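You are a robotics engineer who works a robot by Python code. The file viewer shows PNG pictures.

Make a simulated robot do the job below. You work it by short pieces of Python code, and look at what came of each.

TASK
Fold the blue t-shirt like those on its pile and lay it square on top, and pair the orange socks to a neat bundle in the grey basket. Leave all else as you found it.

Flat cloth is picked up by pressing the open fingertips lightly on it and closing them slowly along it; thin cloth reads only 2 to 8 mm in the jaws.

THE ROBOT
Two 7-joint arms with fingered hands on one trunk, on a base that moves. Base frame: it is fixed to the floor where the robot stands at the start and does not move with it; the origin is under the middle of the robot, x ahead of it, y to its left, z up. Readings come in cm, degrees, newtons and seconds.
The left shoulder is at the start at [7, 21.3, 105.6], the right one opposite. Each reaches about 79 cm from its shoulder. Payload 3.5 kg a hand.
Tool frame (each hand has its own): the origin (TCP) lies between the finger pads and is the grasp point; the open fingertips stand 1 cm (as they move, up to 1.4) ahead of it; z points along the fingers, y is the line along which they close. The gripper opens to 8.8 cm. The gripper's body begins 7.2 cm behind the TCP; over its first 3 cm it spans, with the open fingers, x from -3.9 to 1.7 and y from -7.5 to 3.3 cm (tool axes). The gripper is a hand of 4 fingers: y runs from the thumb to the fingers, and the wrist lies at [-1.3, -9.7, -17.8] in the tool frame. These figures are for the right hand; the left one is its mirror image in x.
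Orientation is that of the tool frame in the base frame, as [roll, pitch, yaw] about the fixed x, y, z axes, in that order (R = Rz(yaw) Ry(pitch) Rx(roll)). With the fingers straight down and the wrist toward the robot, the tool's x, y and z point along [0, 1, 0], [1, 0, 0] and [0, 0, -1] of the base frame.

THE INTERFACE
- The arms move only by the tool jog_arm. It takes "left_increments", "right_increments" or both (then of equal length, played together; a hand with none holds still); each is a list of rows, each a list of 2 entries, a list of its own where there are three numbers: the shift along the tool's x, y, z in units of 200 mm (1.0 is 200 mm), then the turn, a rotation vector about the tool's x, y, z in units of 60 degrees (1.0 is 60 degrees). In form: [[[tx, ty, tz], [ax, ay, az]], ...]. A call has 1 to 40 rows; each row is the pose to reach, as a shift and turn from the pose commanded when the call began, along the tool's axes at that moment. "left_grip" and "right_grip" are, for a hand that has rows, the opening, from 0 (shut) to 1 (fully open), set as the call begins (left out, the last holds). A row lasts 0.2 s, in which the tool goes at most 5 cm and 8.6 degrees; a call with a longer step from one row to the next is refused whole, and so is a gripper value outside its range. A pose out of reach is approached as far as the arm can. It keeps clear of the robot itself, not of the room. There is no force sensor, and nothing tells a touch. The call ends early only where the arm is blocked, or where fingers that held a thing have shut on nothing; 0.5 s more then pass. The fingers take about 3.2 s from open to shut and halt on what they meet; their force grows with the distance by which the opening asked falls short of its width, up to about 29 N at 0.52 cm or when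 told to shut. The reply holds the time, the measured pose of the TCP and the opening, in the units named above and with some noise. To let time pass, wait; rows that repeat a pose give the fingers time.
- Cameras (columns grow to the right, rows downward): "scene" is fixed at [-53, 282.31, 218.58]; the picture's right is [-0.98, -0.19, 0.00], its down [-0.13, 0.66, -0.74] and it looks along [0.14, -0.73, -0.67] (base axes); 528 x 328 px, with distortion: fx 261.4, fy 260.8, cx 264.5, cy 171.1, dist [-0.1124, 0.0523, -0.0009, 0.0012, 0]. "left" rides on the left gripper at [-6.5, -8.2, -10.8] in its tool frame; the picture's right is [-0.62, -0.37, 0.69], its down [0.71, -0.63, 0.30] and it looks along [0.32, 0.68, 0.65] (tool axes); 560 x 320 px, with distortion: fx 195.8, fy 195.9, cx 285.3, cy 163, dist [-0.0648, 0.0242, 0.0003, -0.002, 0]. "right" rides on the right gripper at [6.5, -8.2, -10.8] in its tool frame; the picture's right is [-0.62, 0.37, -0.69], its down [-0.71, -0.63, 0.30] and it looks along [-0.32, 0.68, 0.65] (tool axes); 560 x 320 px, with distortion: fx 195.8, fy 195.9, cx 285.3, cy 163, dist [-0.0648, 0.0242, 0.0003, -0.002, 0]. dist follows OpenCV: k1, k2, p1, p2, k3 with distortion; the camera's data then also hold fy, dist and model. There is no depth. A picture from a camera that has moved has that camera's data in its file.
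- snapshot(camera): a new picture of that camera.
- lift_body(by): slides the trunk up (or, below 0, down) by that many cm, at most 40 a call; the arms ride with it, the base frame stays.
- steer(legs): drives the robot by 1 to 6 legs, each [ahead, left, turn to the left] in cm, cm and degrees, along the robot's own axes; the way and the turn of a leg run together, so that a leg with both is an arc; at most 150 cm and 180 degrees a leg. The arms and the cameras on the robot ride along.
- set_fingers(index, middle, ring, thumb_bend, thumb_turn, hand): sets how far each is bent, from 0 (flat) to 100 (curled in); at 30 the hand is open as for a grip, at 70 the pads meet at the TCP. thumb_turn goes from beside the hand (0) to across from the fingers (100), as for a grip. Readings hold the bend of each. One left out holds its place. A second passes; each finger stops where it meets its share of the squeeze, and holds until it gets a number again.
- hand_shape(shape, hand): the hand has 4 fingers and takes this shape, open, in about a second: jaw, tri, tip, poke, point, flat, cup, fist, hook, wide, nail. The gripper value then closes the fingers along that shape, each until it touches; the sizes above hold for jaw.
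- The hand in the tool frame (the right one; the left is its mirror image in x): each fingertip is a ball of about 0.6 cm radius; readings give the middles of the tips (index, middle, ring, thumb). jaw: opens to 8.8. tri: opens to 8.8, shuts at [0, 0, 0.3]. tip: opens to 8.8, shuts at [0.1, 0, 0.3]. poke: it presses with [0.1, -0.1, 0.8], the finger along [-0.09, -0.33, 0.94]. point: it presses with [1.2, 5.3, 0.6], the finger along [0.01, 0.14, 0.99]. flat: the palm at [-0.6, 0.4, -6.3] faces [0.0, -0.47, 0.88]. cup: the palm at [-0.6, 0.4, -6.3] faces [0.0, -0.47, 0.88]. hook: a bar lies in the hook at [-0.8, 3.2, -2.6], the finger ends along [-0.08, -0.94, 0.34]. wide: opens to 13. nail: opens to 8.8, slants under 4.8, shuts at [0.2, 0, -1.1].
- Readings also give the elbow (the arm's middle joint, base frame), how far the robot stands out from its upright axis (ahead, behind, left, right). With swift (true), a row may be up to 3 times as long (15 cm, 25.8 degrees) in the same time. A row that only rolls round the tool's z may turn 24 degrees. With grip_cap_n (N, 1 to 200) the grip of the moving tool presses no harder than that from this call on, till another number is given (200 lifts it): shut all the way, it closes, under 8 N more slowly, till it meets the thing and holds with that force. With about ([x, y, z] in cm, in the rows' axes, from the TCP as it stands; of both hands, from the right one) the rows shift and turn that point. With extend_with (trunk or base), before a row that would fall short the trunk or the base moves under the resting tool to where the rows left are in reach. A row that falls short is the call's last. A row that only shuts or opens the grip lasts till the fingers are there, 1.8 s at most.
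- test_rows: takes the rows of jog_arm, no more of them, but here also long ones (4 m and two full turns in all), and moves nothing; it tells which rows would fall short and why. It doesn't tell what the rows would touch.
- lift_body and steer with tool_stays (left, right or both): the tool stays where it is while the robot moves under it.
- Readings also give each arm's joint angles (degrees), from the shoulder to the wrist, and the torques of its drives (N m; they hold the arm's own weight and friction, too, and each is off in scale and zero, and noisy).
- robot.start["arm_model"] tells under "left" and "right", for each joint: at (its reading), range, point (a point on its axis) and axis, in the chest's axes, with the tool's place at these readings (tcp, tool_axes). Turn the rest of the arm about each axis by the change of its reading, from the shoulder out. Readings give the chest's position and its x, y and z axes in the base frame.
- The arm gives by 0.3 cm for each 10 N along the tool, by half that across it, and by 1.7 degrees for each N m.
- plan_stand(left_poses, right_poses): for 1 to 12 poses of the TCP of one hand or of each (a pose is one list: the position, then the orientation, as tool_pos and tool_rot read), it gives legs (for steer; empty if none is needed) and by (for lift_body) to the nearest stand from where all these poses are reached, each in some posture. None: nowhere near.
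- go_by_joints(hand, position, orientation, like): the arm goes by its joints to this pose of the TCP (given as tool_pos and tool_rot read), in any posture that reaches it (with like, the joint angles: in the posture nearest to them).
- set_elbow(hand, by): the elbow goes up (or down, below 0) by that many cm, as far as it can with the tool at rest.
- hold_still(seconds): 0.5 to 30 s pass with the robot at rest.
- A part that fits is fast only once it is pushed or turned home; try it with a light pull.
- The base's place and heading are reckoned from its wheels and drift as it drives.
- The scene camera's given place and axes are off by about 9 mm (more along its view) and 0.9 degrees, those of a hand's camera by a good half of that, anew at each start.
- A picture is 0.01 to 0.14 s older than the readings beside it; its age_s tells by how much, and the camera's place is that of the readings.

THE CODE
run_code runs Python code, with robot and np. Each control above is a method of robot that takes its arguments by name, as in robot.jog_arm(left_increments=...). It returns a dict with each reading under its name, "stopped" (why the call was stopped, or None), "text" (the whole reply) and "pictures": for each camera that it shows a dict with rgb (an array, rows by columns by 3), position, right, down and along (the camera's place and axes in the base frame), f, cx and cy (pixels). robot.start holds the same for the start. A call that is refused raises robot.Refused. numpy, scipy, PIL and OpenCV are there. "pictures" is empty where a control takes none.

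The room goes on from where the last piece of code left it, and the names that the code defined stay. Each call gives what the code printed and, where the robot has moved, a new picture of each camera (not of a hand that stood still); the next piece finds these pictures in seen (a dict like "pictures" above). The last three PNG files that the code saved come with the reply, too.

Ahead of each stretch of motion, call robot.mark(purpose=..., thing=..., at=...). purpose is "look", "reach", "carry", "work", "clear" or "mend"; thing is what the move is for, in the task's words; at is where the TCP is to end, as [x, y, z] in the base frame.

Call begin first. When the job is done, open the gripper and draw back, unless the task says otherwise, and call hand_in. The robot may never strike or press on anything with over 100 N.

Request:
begin()

```text
The code runs in /workdir/runs/start0.
time: 0.0
left_tool_pos: [55.33, 8.81, 102.67]
left_tool_rot: [-179.9, 0.0, 89.7]
left_width: 8.76
left_shape: jaw
left_bend: [30.0, 30.0, 30.0, 30.0, 97.0]
left_fingertips: [[-0.51, 4.87, 0.2], [0.94, 4.98, 0.29], [2.27, 4.98, 0.07], [0.08, -4.95, 0.08]]
left_joint angles: [152.8, 7.7, 37.4, 96.8, 39.1, -20.3, -3.9]
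left_joint torques: [11.4, 1.45, 2.47, -4.91, -0.13, 0.54, 0.05]
left_elbow: [22.5, 23.5, 130.7]
right_tool_pos: [44.1, -24.43, 93.28]
right_tool_rot: [179.8, 0.2, 90.2]
right_width: 8.76
right_shape: jaw
right_bend: [30.0, 30.0, 30.0, 30.0, 97.0]
right_fingertips: [[0.54, 4.94, 0.25], [-0.91, 4.98, 0.32], [-2.25, 5.0, -0.01], [-0.01, -4.95, 0.07]]
right_joint angles: [152.5, 53.4, 43.3, 133.8, 61.0, 6.4, -17.7]
right_joint torques: [7.95, -5.32, 4.09, -2.44, -0.38, 0.48, -0.01]
right_elbow: [17.71, -43.8, 121.61]
trunk travel left (down, up): [-61.9, 22.1]
robot x, y, heading: [0.03, 0.16, 0.2]
stands out: [62.0, 26.0, 30.0, 51.0]
chest position: [0.28, -0.12, 105.55]
chest axes: [[1.0, 0.0, -0.0027], [0.0, 1.0, 0.0009], [0.0027, -0.0009, 1.0]]
at 0 s; pictures: scene, right, left
```

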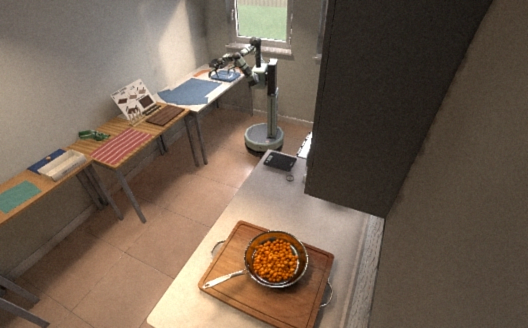

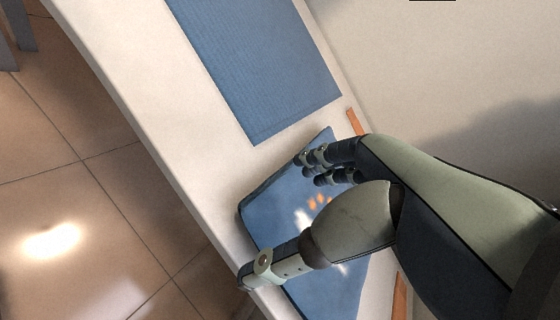

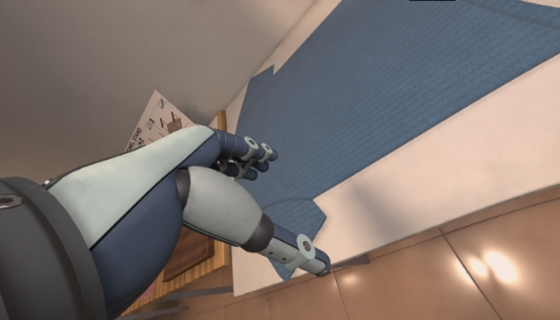

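```python
import cv2, json
from PIL import Image
S=robot.start
print(S.keys())
for k,v in S['pictures'].items():
    print(k,{a:(b if a!='rgb' else b.shape) for a,b in v.items()})
print(json.dumps(S['arm_model'],default=lambda o:o.tolist() if hasattr(o,'tolist') else str(o)))
def big(p,name,sc=3,box=None):
    im=p['rgb'] if isinstance(p,dict) else p
    if box: im=im[box[1]:box[3],box[0]:box[2]]
    Image.fromarray(cv2.resize(np.ascontiguousarray(im),None,fx=sc,fy=sc,interpolation=cv2.INTER_CUBIC)).save(name)
big(S['pictures']['scene'],'s.png',8,(130,30,310,170))
big(S['pictures']['right'],'r.png',3)
big(S['pictures']['left'],'l.png',3)
```

```text
dict_keys(['stopped', 'text', 'time', 'left_tool_pos', 'left_tool_rot', 'left_width', 'left_shape', 'left_bend', 'left_fingertips', 'left_joint angles', 'left_joint torques', 'left_elbow', 'right_tool_pos', 'right_tool_rot', 'right_width', 'right_shape', 'right_bend', 'right_fingertips', 'right_joint angles', 'right_joint torques', 'right_elbow', 'trunk travel left (down, up)', 'robot x, y, heading', 'stands out', 'chest position', 'chest axes', 'pictures', 'arm_model'])
scene {'position': array([-53.  , 282.31, 218.58]), 'right': array([-0.9816, -0.1909,  0.    ]), 'down': array([-0.1283,  0.66  , -0.7403]), 'along': array([ 0.1413, -0.7266, -0.6723]), 'f': 261.4, 'cx': 264.5, 'cy': 171.1, 'fy': 260.8, 'dist': array([-0.1124,  0.0523, -0.0009,  0.0012,  0.    ]), 'model': 'radial', 'age_s': 0.026, 'rgb': (328, 528, 3)}
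right {'position': array([ 35.81, -17.8 , 104.12]), 'right': array([ 0.3691, -0.6161,  0.6958]), 'down': array([-0.6258, -0.7183, -0.3041]), 'along': array([ 0.6872, -0.3232, -0.6506]), 'f': 195.8, 'cx': 285.3, 'cy': 163.0, 'fy': 195.9, 'dist': array([-0.0648,  0.0242,  0.0003, -0.002 ,  0.    ]), 'model': 'radial', 'age_s': 0.042, 'rgb': (320, 560, 3)}
left {'position': array([ 47.1 ,   2.37, 113.4 ]), 'right': array([-0.3722, -0.6177, -0.6927]), 'down': array([-0.6273,  0.7175, -0.3028]), 'along': array([ 0.6841,  0.3218, -0.6545]), 'f': 195.8, 'cx': 285.3, 'cy': 163.0, 'fy': 195.9, 'dist': array([-0.0648,  0.0242,  0.0003, -0.002 ,  0.    ]), 'model': 'radial', 'age_s': 0.024, 'rgb': (320, 560, 3)}
{"left": {"at": [152.82, 7.72, 37.41, 96.77, 39.05, -20.31, -3.94], "range": [[-66.0, 170.0], [-23.0, 147.0], [-147.0, 147.0], [2.0, 144.0], [-84.0, 84.0], [-115.0, 115.0], [-172.0, 172.0]], "point": [[6.71, 14.64, 0.02], [6.71, 21.39, 0.01], [10.7, 22.59, 7.83], [22.15, 23.63, 25.23], [38.91, 10.21, 19.03], [45.01, 10.35, 15.15], [48.34, 10.32, 10.77]], "axis": [[0.0, -1.0, 0.0009], [-0.8908, 0.0004, 0.4543], [-0.4502, -0.1351, -0.8826], [0.4927, 0.7868, -0.3718], [0.5349, 0.0631, 0.8425], [0.0498, -0.9978, 0.0432], [-0.6054, 0.0042, 0.7959]], "slides": [false, false, false, false, false, false, false], "tcp": [54.77, 9.01, -2.59], "tool_axes": [[0.0049, 1.0, -0.0016], [1.0, -0.0049, 0.0045], [0.0045, -0.0016, -1.0]]}, "right": {"at": [152.47, 53.38, 43.31, 133.78, 61.02, 6.42, -17.69], "range": [[-66.0, 170.0], [-23.0, 147.0], [-147.0, 147.0], [2.0, 144.0], [-84.0, 84.0], [-115.0, 115.0], [-172.0, 172.0]], "point": [[6.71, -14.44, 0.05], [6.71, -21.19, 0.05], [9.14, -28.29, 4.75], [17.41, -43.67, 16.15], [29.96, -25.68, 11.9], [33.73, -25.45, 5.73], [37.08, -25.46, 1.37]],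 "axis": [[0.0, -1.0, 0.0009], [0.8881, -0.0004, -0.4597], [0.2742, -0.8021, 0.5305], [-0.3407, 0.4349, 0.8336], [-0.8202, 0.2959, -0.4896], [-0.2369, -0.9547, -0.1801], [0.6091, -0.0015, -0.7931]], "slides": [false, false, false, false, false, false, false], "tcp": [43.57, -24.24, -11.97], "tool_axes": [[-0.0043, 1.0, -0.0052], [0.9999, 0.0043, 0.0091], [0.0091, -0.0051, -0.9999]]}}
at 0 s; pictures: s.png, r.png, l.png
```

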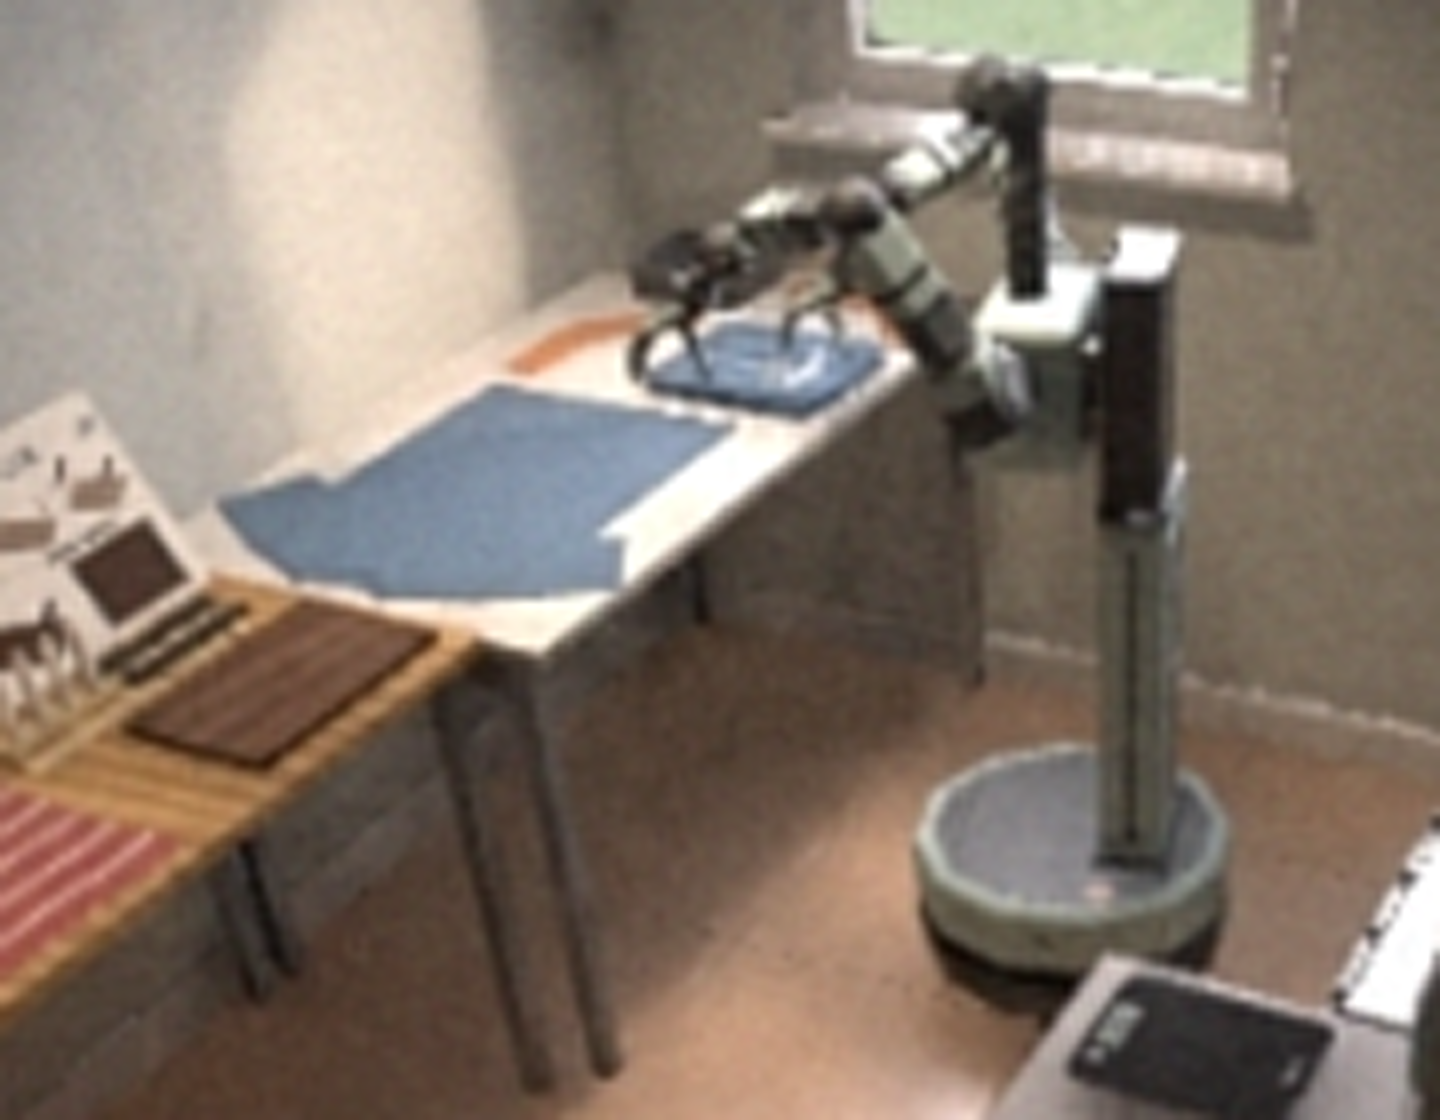

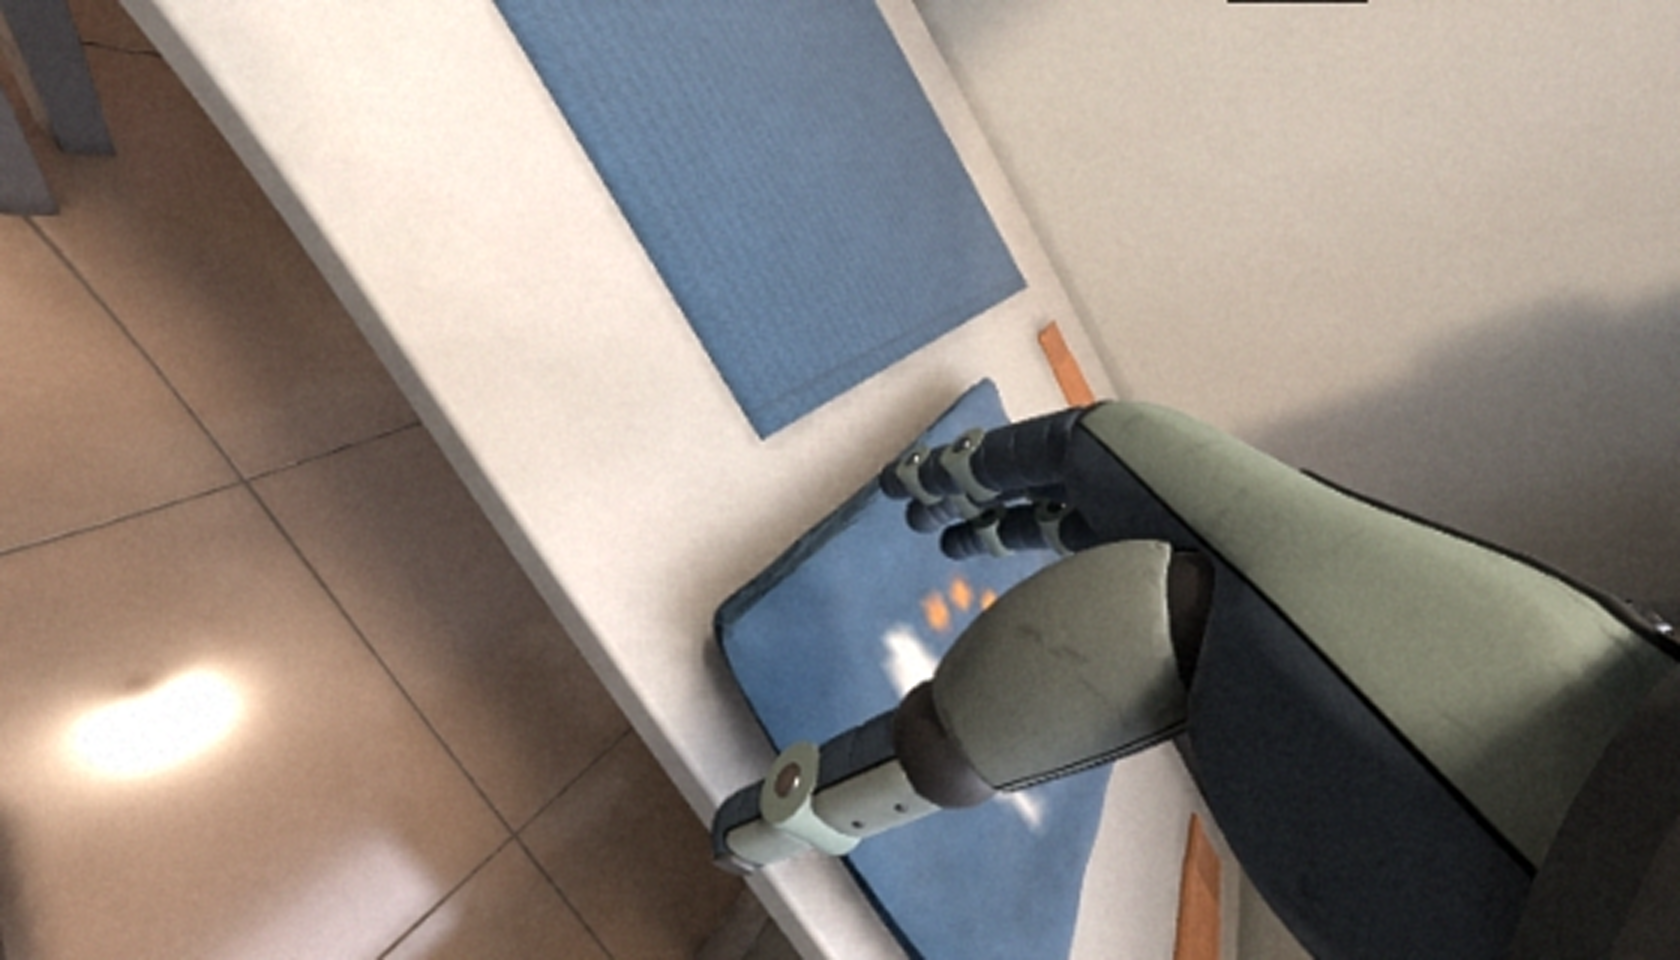

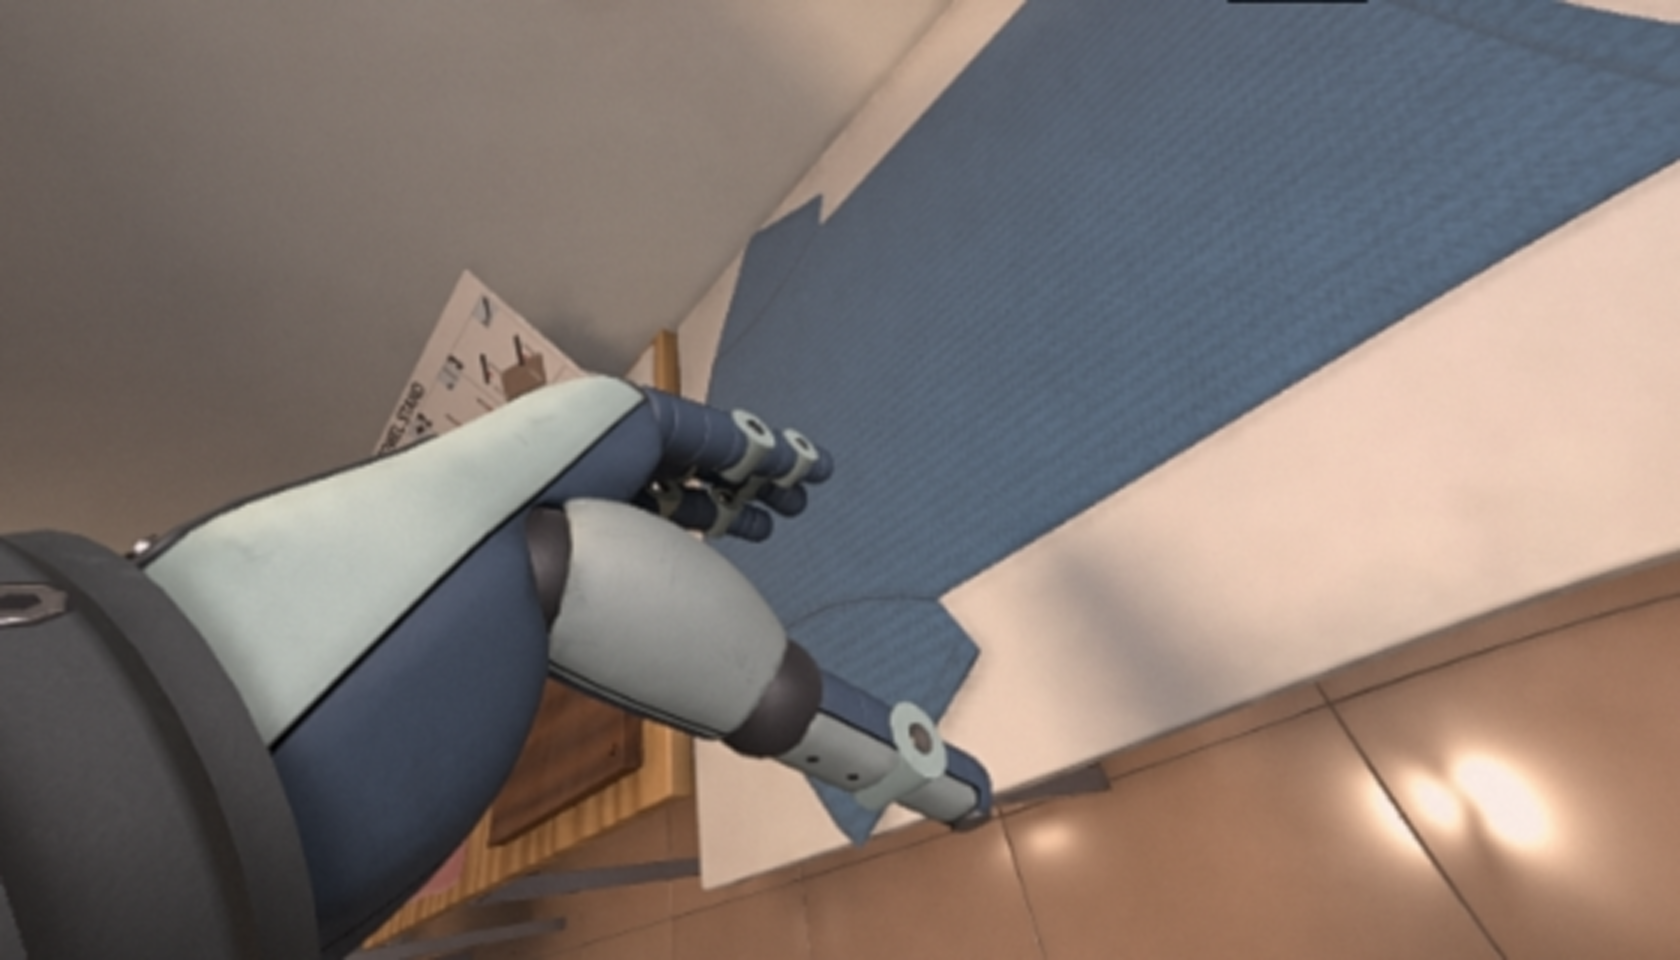

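```python
from scipy.spatial.transform import Rotation as Rot
def Kof(p): return np.array([[p['f'],0,p['cx']],[0,p['fy'],p['cy']],[0,0,1.]])
def Rc(p): return np.array([p['right'],p['down'],p['along']])
def ray(p,uv):
    n=cv2.undistortPointsIter(np.array([[uv]],float),Kof(p),np.array(p['dist']),None,None,(3,100,1e-9))[0,0]
    d=Rc(p).T@np.array([n[0],n[1],1]); return d/np.linalg.norm(d)
def onz(p,uv,z):
    d=ray(p,uv); o=np.array(p['position']); return o+d*(z-o[2])/d[2]
def proj(p,P):
    P=np.atleast_2d(np.array(P,float)); c=(P-p['position'])@Rc(p).T
    x=c[:,0]/c[:,2]; y=c[:,1]/c[:,2]; k1,k2,p1,p2,k3=p['dist']; r2=x*x+y*y
    f=1+k1*r2+k2*r2**2+k3*r2**3
    xd=x*f+2*p1*x*y+p2*(r2+2*x*x); yd=y*f+p1*(r2+2*y*y)+2*p2*x*y
    uv=np.stack([p['f']*xd+p['cx'],p['fy']*yd+p['cy']],1)
    uv[c[:,2]<=0]=-1e4
    return uv
def tri(obs):
    A=np.zeros((3,3));b=np.zeros(3)
    for p,uv in obs:
        d=ray(p,uv);M=np.eye(3)-np.outer(d,d);A+=M;b+=M@p['position']
    X=np.linalg.solve(A,b)
    return X,[np.round(proj(p,X)[0]-uv,1) for p,uv in obs]
def top(p,z,xr=(30,120),yr=(-90,80),s=8,name=None,grid=10):
    # up = +x, left = +y
    xs=xr[1]-np.arange(int((xr[1]-xr[0])*s))/s; ys=yr[1]-np.arange(int((yr[1]-yr[0])*s))/s
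    X,Y=np.meshgrid(xs,ys,indexing='ij')
    uv=proj(p,np.stack([X.ravel(),Y.ravel(),np.full(X.size,z)],1)).astype(np.float32).reshape(*X.shape,2)
    im=cv2.remap(np.ascontiguousarray(p['rgb']),uv[...,0],uv[...,1],cv2.INTER_CUBIC)
    if grid:
        ov=im.copy()
        for x in range(int(np.ceil(xr[0]/grid))*grid,int(xr[1])+1,grid):
            r=int(round((xr[1]-x)*s)); cv2.line(ov,(0,r),(im.shape[1],r),(255,255,0),1); cv2.putText(im,str(x),(2,r-2),0,0.45,(255,0,0),1);cv2.putText(ov,str(x),(2,r-2),0,0.45,(255,0,0),1)
        for y in range(int(np.ceil(yr[0]/grid))*grid,int(yr[1])+1,grid):
            c=int(round((yr[1]-y)*s)); cv2.line(ov,(c,0),(c,im.shape[0]),(255,255,0),1); cv2.putText(im,str(y),(c+2,12),0,0.45,(255,0,0),1);cv2.putText(ov,str(y),(c+2,12),0,0.45,(255,0,0),1)
        im=cv2.addWeighted(im,0.7,ov,0.3,0)
    if name: Image.fromarray(im).save(name)
    return im
def snap(cam,n=1):
    ps=[robot.snapshot(camera=cam)['pictures'][cam] for i in range(n)]
    p=dict(ps[-1]); p['rgb']=np.mean([q['rgb'].astype(float) for q in ps],0).round().astype(np.uint8); return p
P0={c:snap(c,8 if c=='scene' else 4) for c in ['scene','left','right']}
sc,L0,R0=P0['scene'],P0['left'],P0['right']
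f3=lambda u,v:((u+.5)/3-.5,(v+.5)/3-.5)
f8=lambda u,v:((u+.5)/8-.5+130,(v+.5)/8-.5+30)
print(tri([(R0,f3(762,440)),(sc,f8(737,428))]))
print(tri([(R0,f3(1027,287)),(sc,f8(493,381))]))
print(tri([(L0,f3(703,888)),(sc,f8(540,655))]))
print(tri([(L0,f3(940,598)),(sc,f8(600,533))]))
print(tri([(L0,f3(980,652)),(sc,f8(625,540))]))
print(tri([(L0,f3(752,236)),(sc,f8(215,500))]))
big(sc,'s.png',3)
```

```text
(array([ 61.75081373, -23.76544014,  78.33338238]), [array([ 6.5, -5.3]), array([0.9, 0.8])])
(array([110.91642178, -36.52277335,  79.09835128]), [array([ 0.3, -0.1]), array([0. , 0.1])])
(array([65.12371774, 52.24787566, 79.41484474]), [array([-1.5, -1.7]), array([0.5, 0.3])])
(array([69.42852085, 17.79931645, 80.01046033]), [array([-3.2, -2.7]), array([0.7, 0.4])])
(array([65.16629297, 17.91149539, 79.18656583]), [array([-5. , -4.2]), array([1. , 0.5])])
(array([136.72202949,  12.78130553,  78.6903331 ]), [array([0.1, 0. ]), array([-0., -0.])])
at 0 s; pictures: s.png
```

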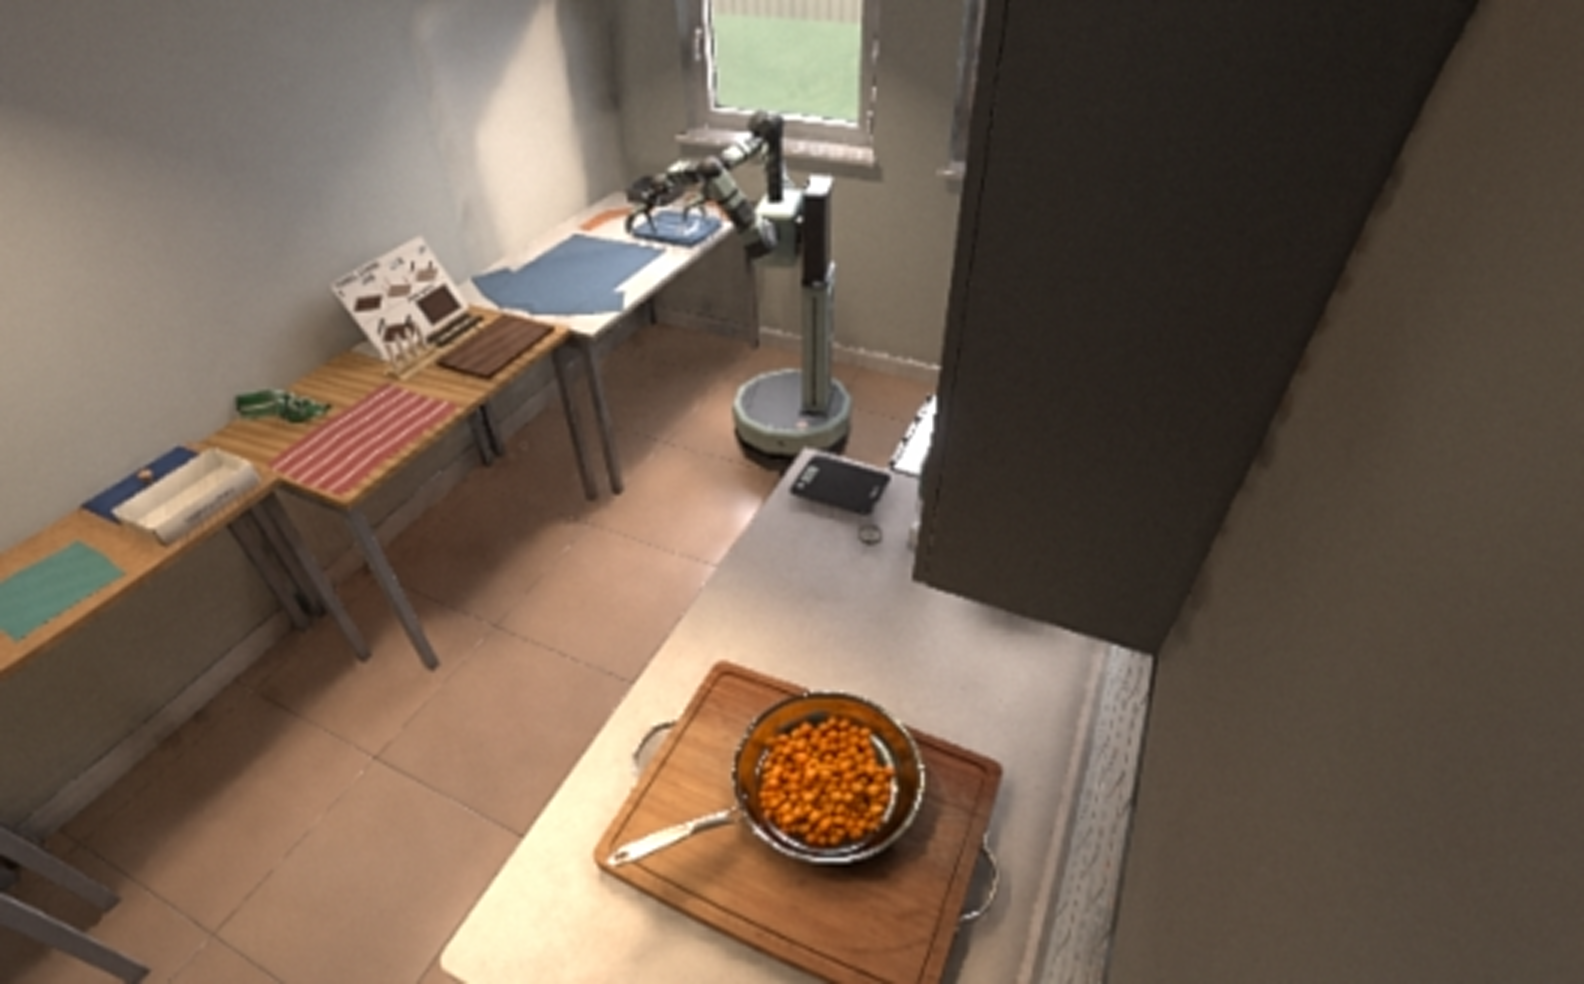

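```python
ZT=78.5
top(sc,ZT,(20,150),(-130,70),7,'s.png');top(R0,ZT,(20,150),(-130,70),7,'r.png');top(L0,ZT,(20,150),(-130,70),7,'l.png')
```

```text
at 0 s; pictures: s.png, r.png, l.png
```

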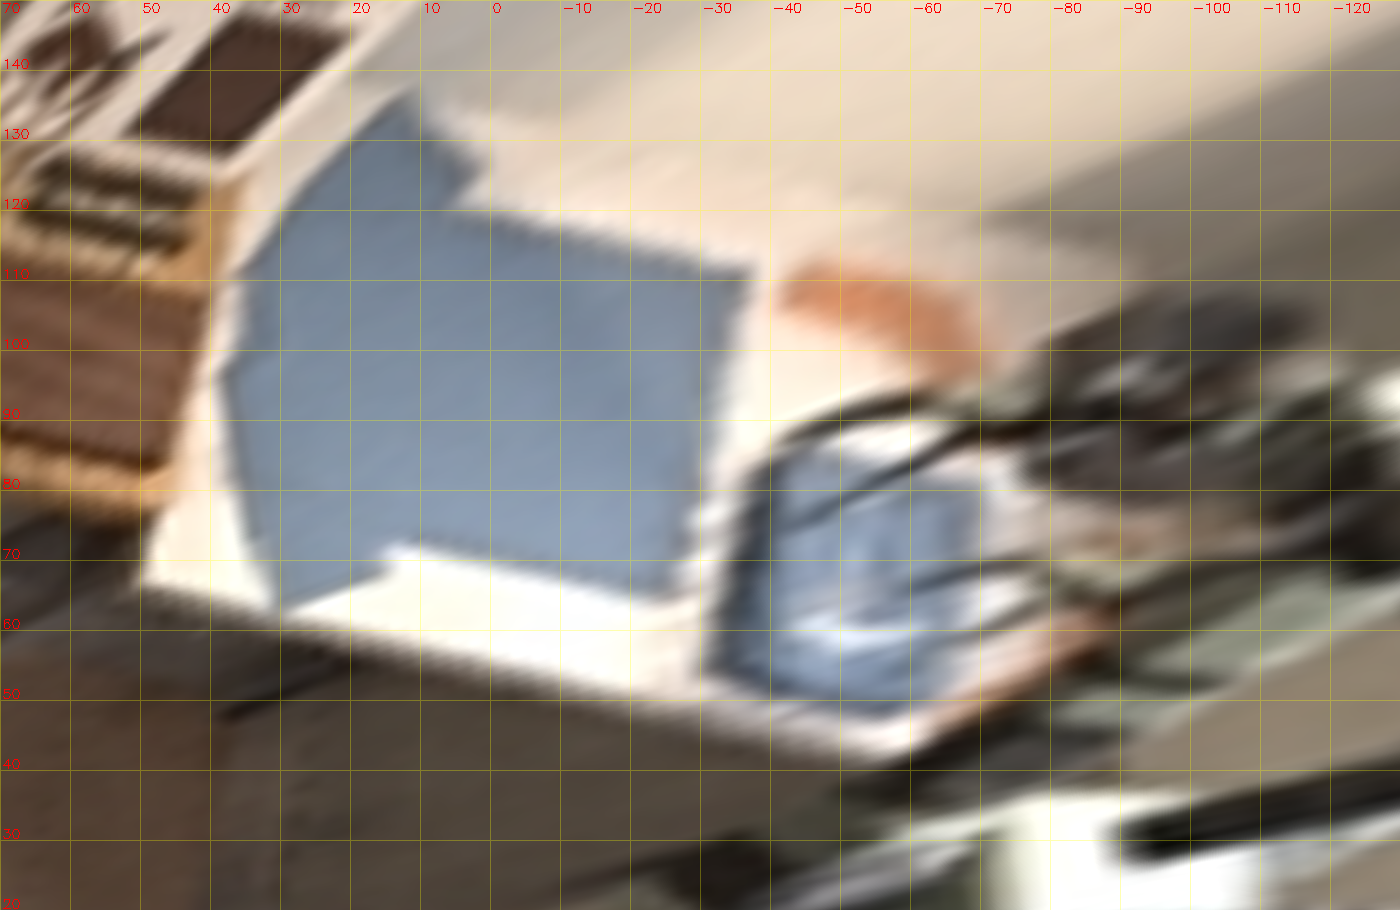

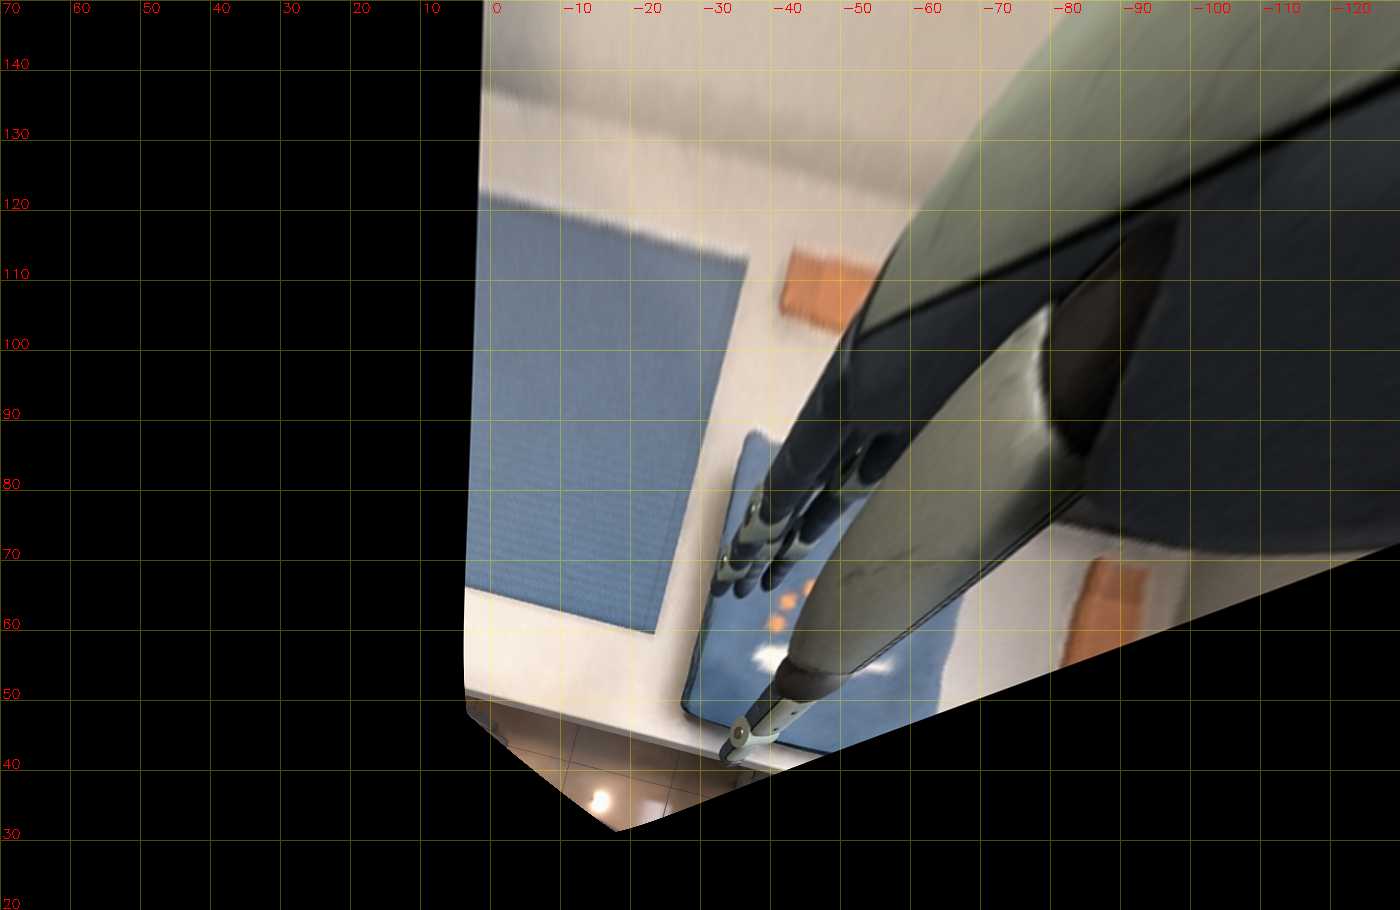

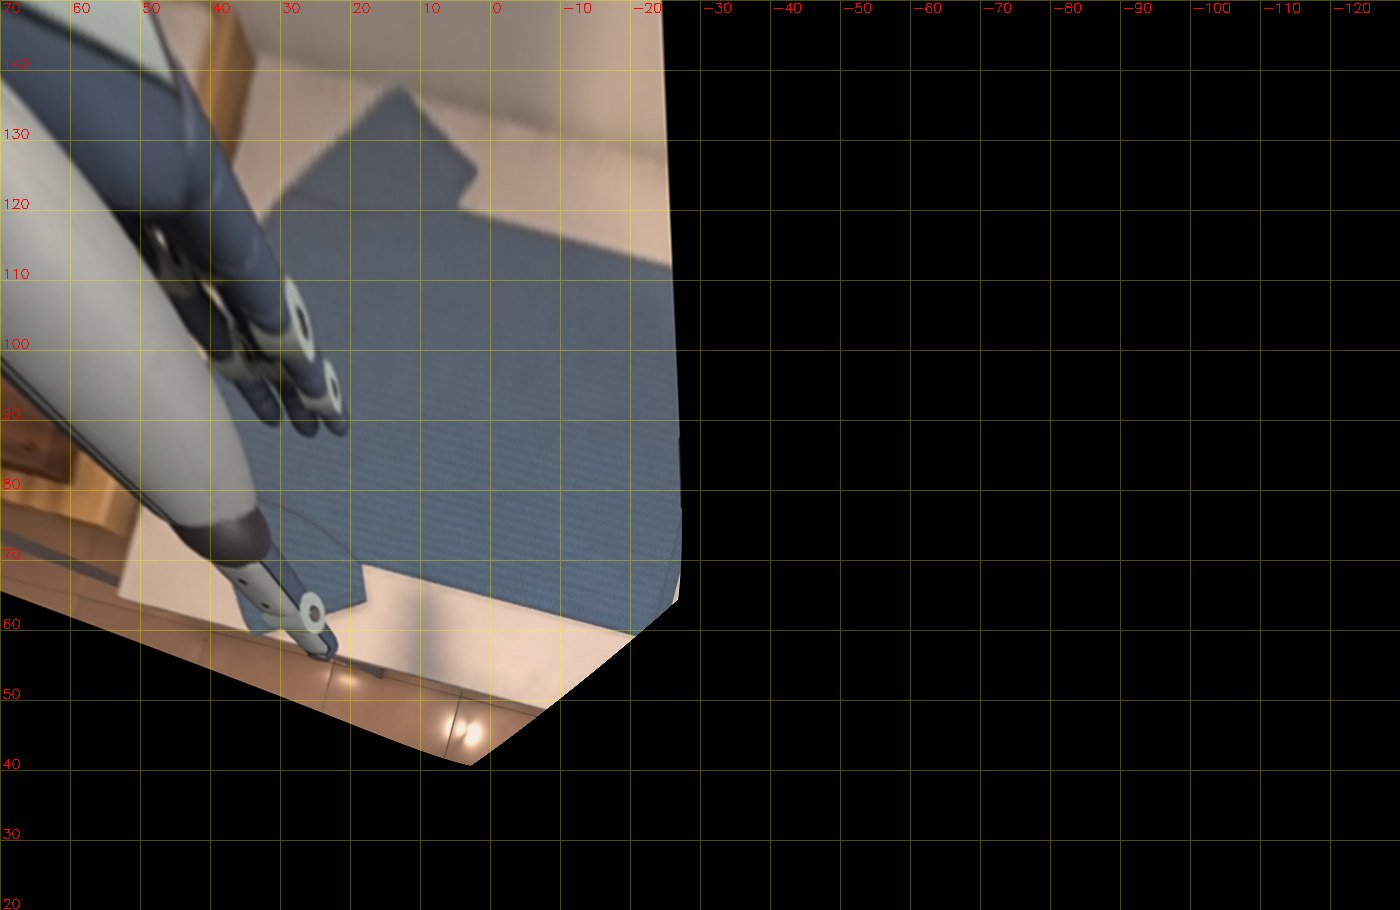

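```python
big(sc,'s.png',14,(185,45,265,95))
big(R0,'r.png',6,(220,100,440,320))
big(sc,'l.png',6,(230,90,400,230))
```

```text
at 0 s; pictures: s.png, r.png, l.png
```

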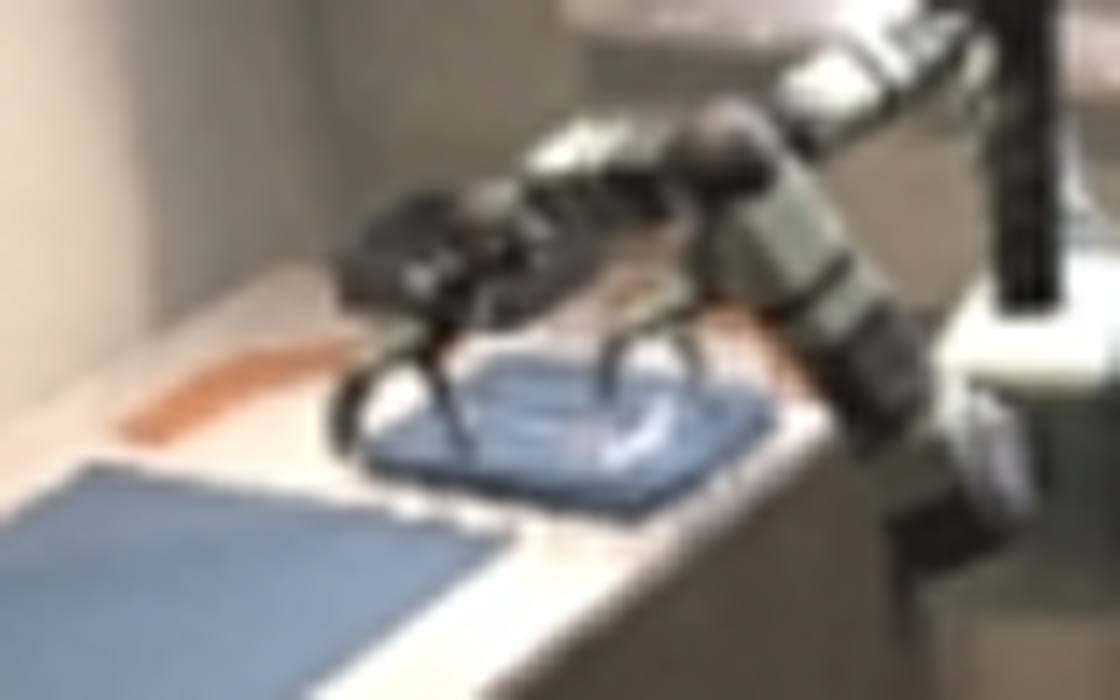

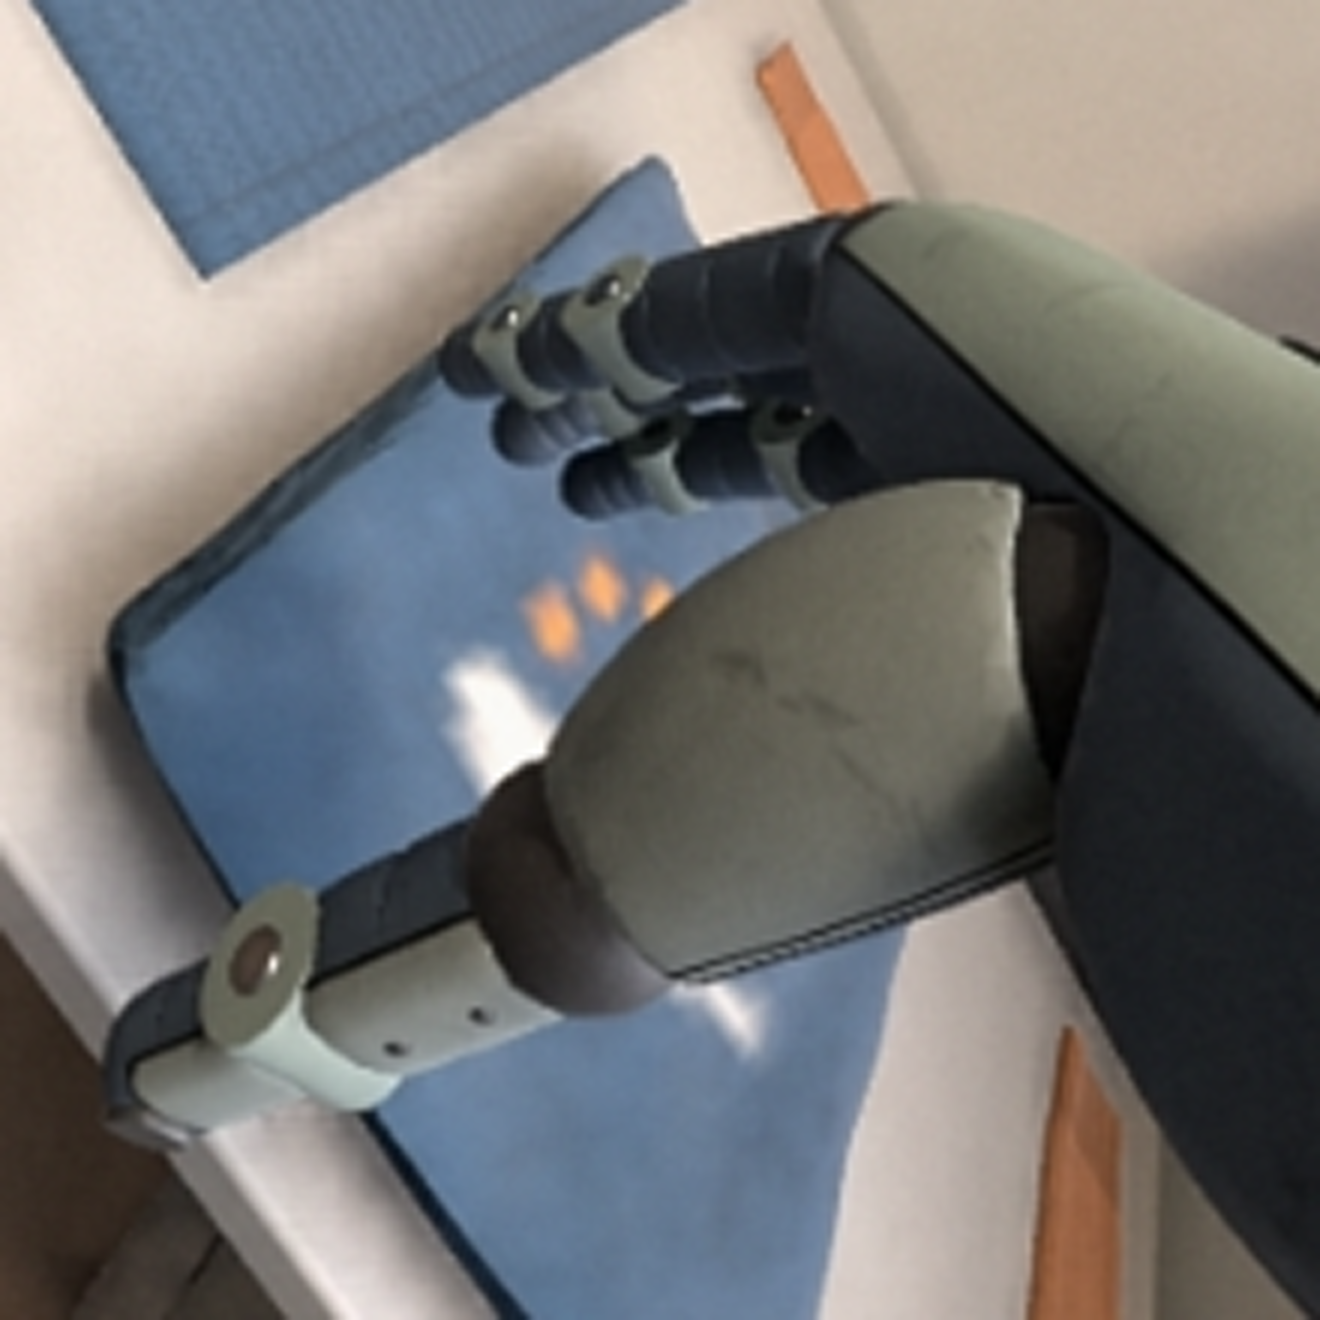

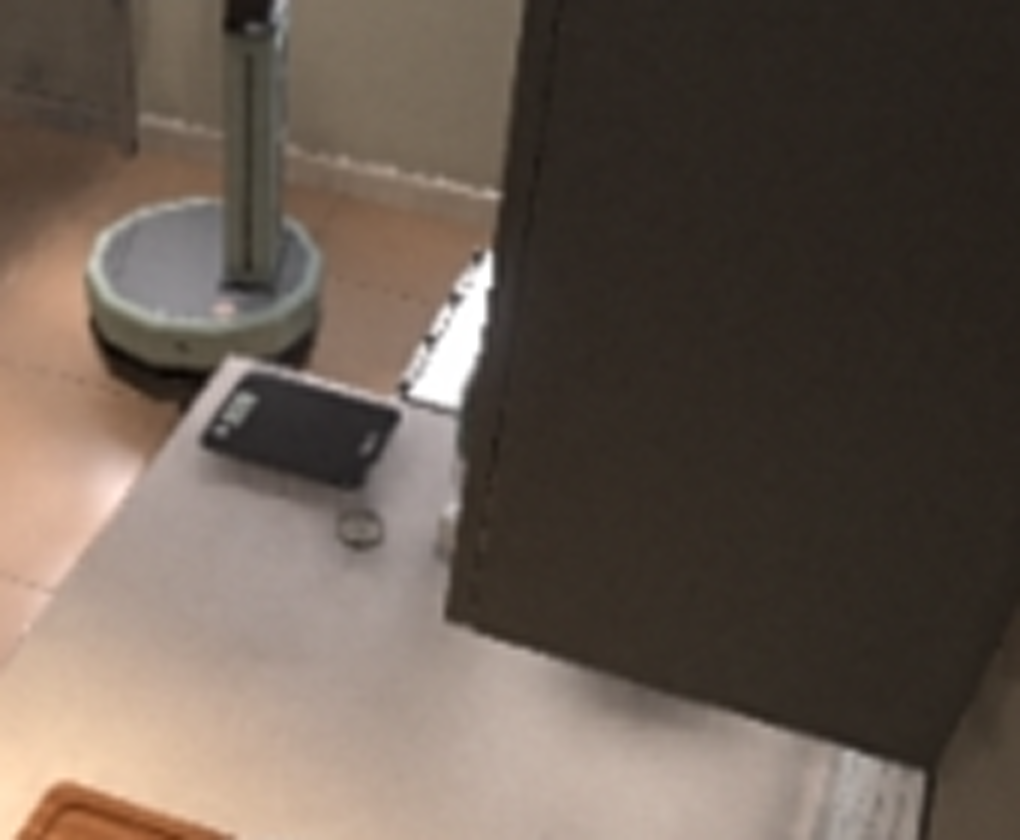

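```python
box=(225,35,300,165);k=8
im=cv2.resize(sc['rgb'][box[1]:box[3],box[0]:box[2]],None,fx=k,fy=k,interpolation=cv2.INTER_CUBIC)
im2=im.copy()
def pt(P): 
    uv=proj(sc,P)[0]; return (int((uv[0]+.5-box[0])*k),int((uv[1]+.5-box[1])*k))
for z in range(20,131,10):
    for x in (-20,-10,0,10):
        cv2.circle(im2,pt([x,8,z]),2,(255,0,0) if x==0 else (255,255,0),-1)
    cv2.putText(im2,str(z),pt([22,8,z]),0,0.45,(0,255,255),1)
Image.fromarray(np.hstack([im,im2])).save('s.png')
AM=S['arm_model']
def fk(hand,q,full=False):
    m=AM[hand]; R=np.eye(3);t=np.zeros(3);pts=[];axs=[]
    for i in range(7):
        p=np.array(m['point'][i]);a=np.array(m['axis'][i]);a=a/np.linalg.norm(a)
        pts.append(R@p+t);axs.append(R@a)
        Ri=Rot.from_rotvec(a*np.radians(q[i]-m['at'][i])).as_matrix()
        t=R@(p-Ri@p)+t;R=R@Ri
    P=R@np.array(m['tcp'])+t;Rt=R@np.array(m['tool_axes']).T
    return (P,Rt,np.array(pts),np.array(axs)) if full else (P,Rt)
for h in ('left','right'):
    P,Rt,pts,axs=fk(h,AM[h]['at'],True);print(np.linalg.norm(np.diff(pts,axis=0),axis=1),Rt.T@(pts[4]-P),Rt.T@(pts[5]-P),Rt.T@(pts[6]-P))
TH=np.radians(-14.5)
def T2B(p): p=np.array(p,float);c,s=np.cos(TH),np.sin(TH);q=p.copy();q[...,0]=c*p[...,0]-s*p[...,1];q[...,1]=s*p[...,0]+c*p[...,1];return q
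def B2T(p): p=np.array(p,float);c,s=np.cos(-TH),np.sin(-TH);q=p.copy();q[...,0]=c*p[...,0]-s*p[...,1];q[...,1]=s*p[...,0]+c*p[...,1];return q
r=robot.plan_stand(left_poses=[list(T2B([122,45,81]))+[180,0,75.5],list(T2B([84,45,83]))+[180,0,75.5]],right_poses=[list(T2B([111,-5,81]))+[180,0,75.5],list(T2B([93,-5,83]))+[180,0,75.5]])
print(r['text'])
```

```text
[ 6.75000741  8.86072796 20.85531347 22.34802005  7.23076759  5.50219956] [  1.087694 -15.76859  -21.69329 ] [  1.263792  -9.686736 -17.786064] [  1.257117  -6.376299 -13.391031]
[ 6.75        8.85465414 20.85419143 22.3428982   7.2342726   5.49838158] [ -1.505601 -13.397614 -23.98412 ] [ -1.259728  -9.683149 -17.781603] [ -1.261461  -6.373203 -13.391503]
legs: [[52.5, -7.5, 0.0], [0.0, 0.0, -15.0]]
by: 0.0
at 0 s; pictures: scene, s.png
```

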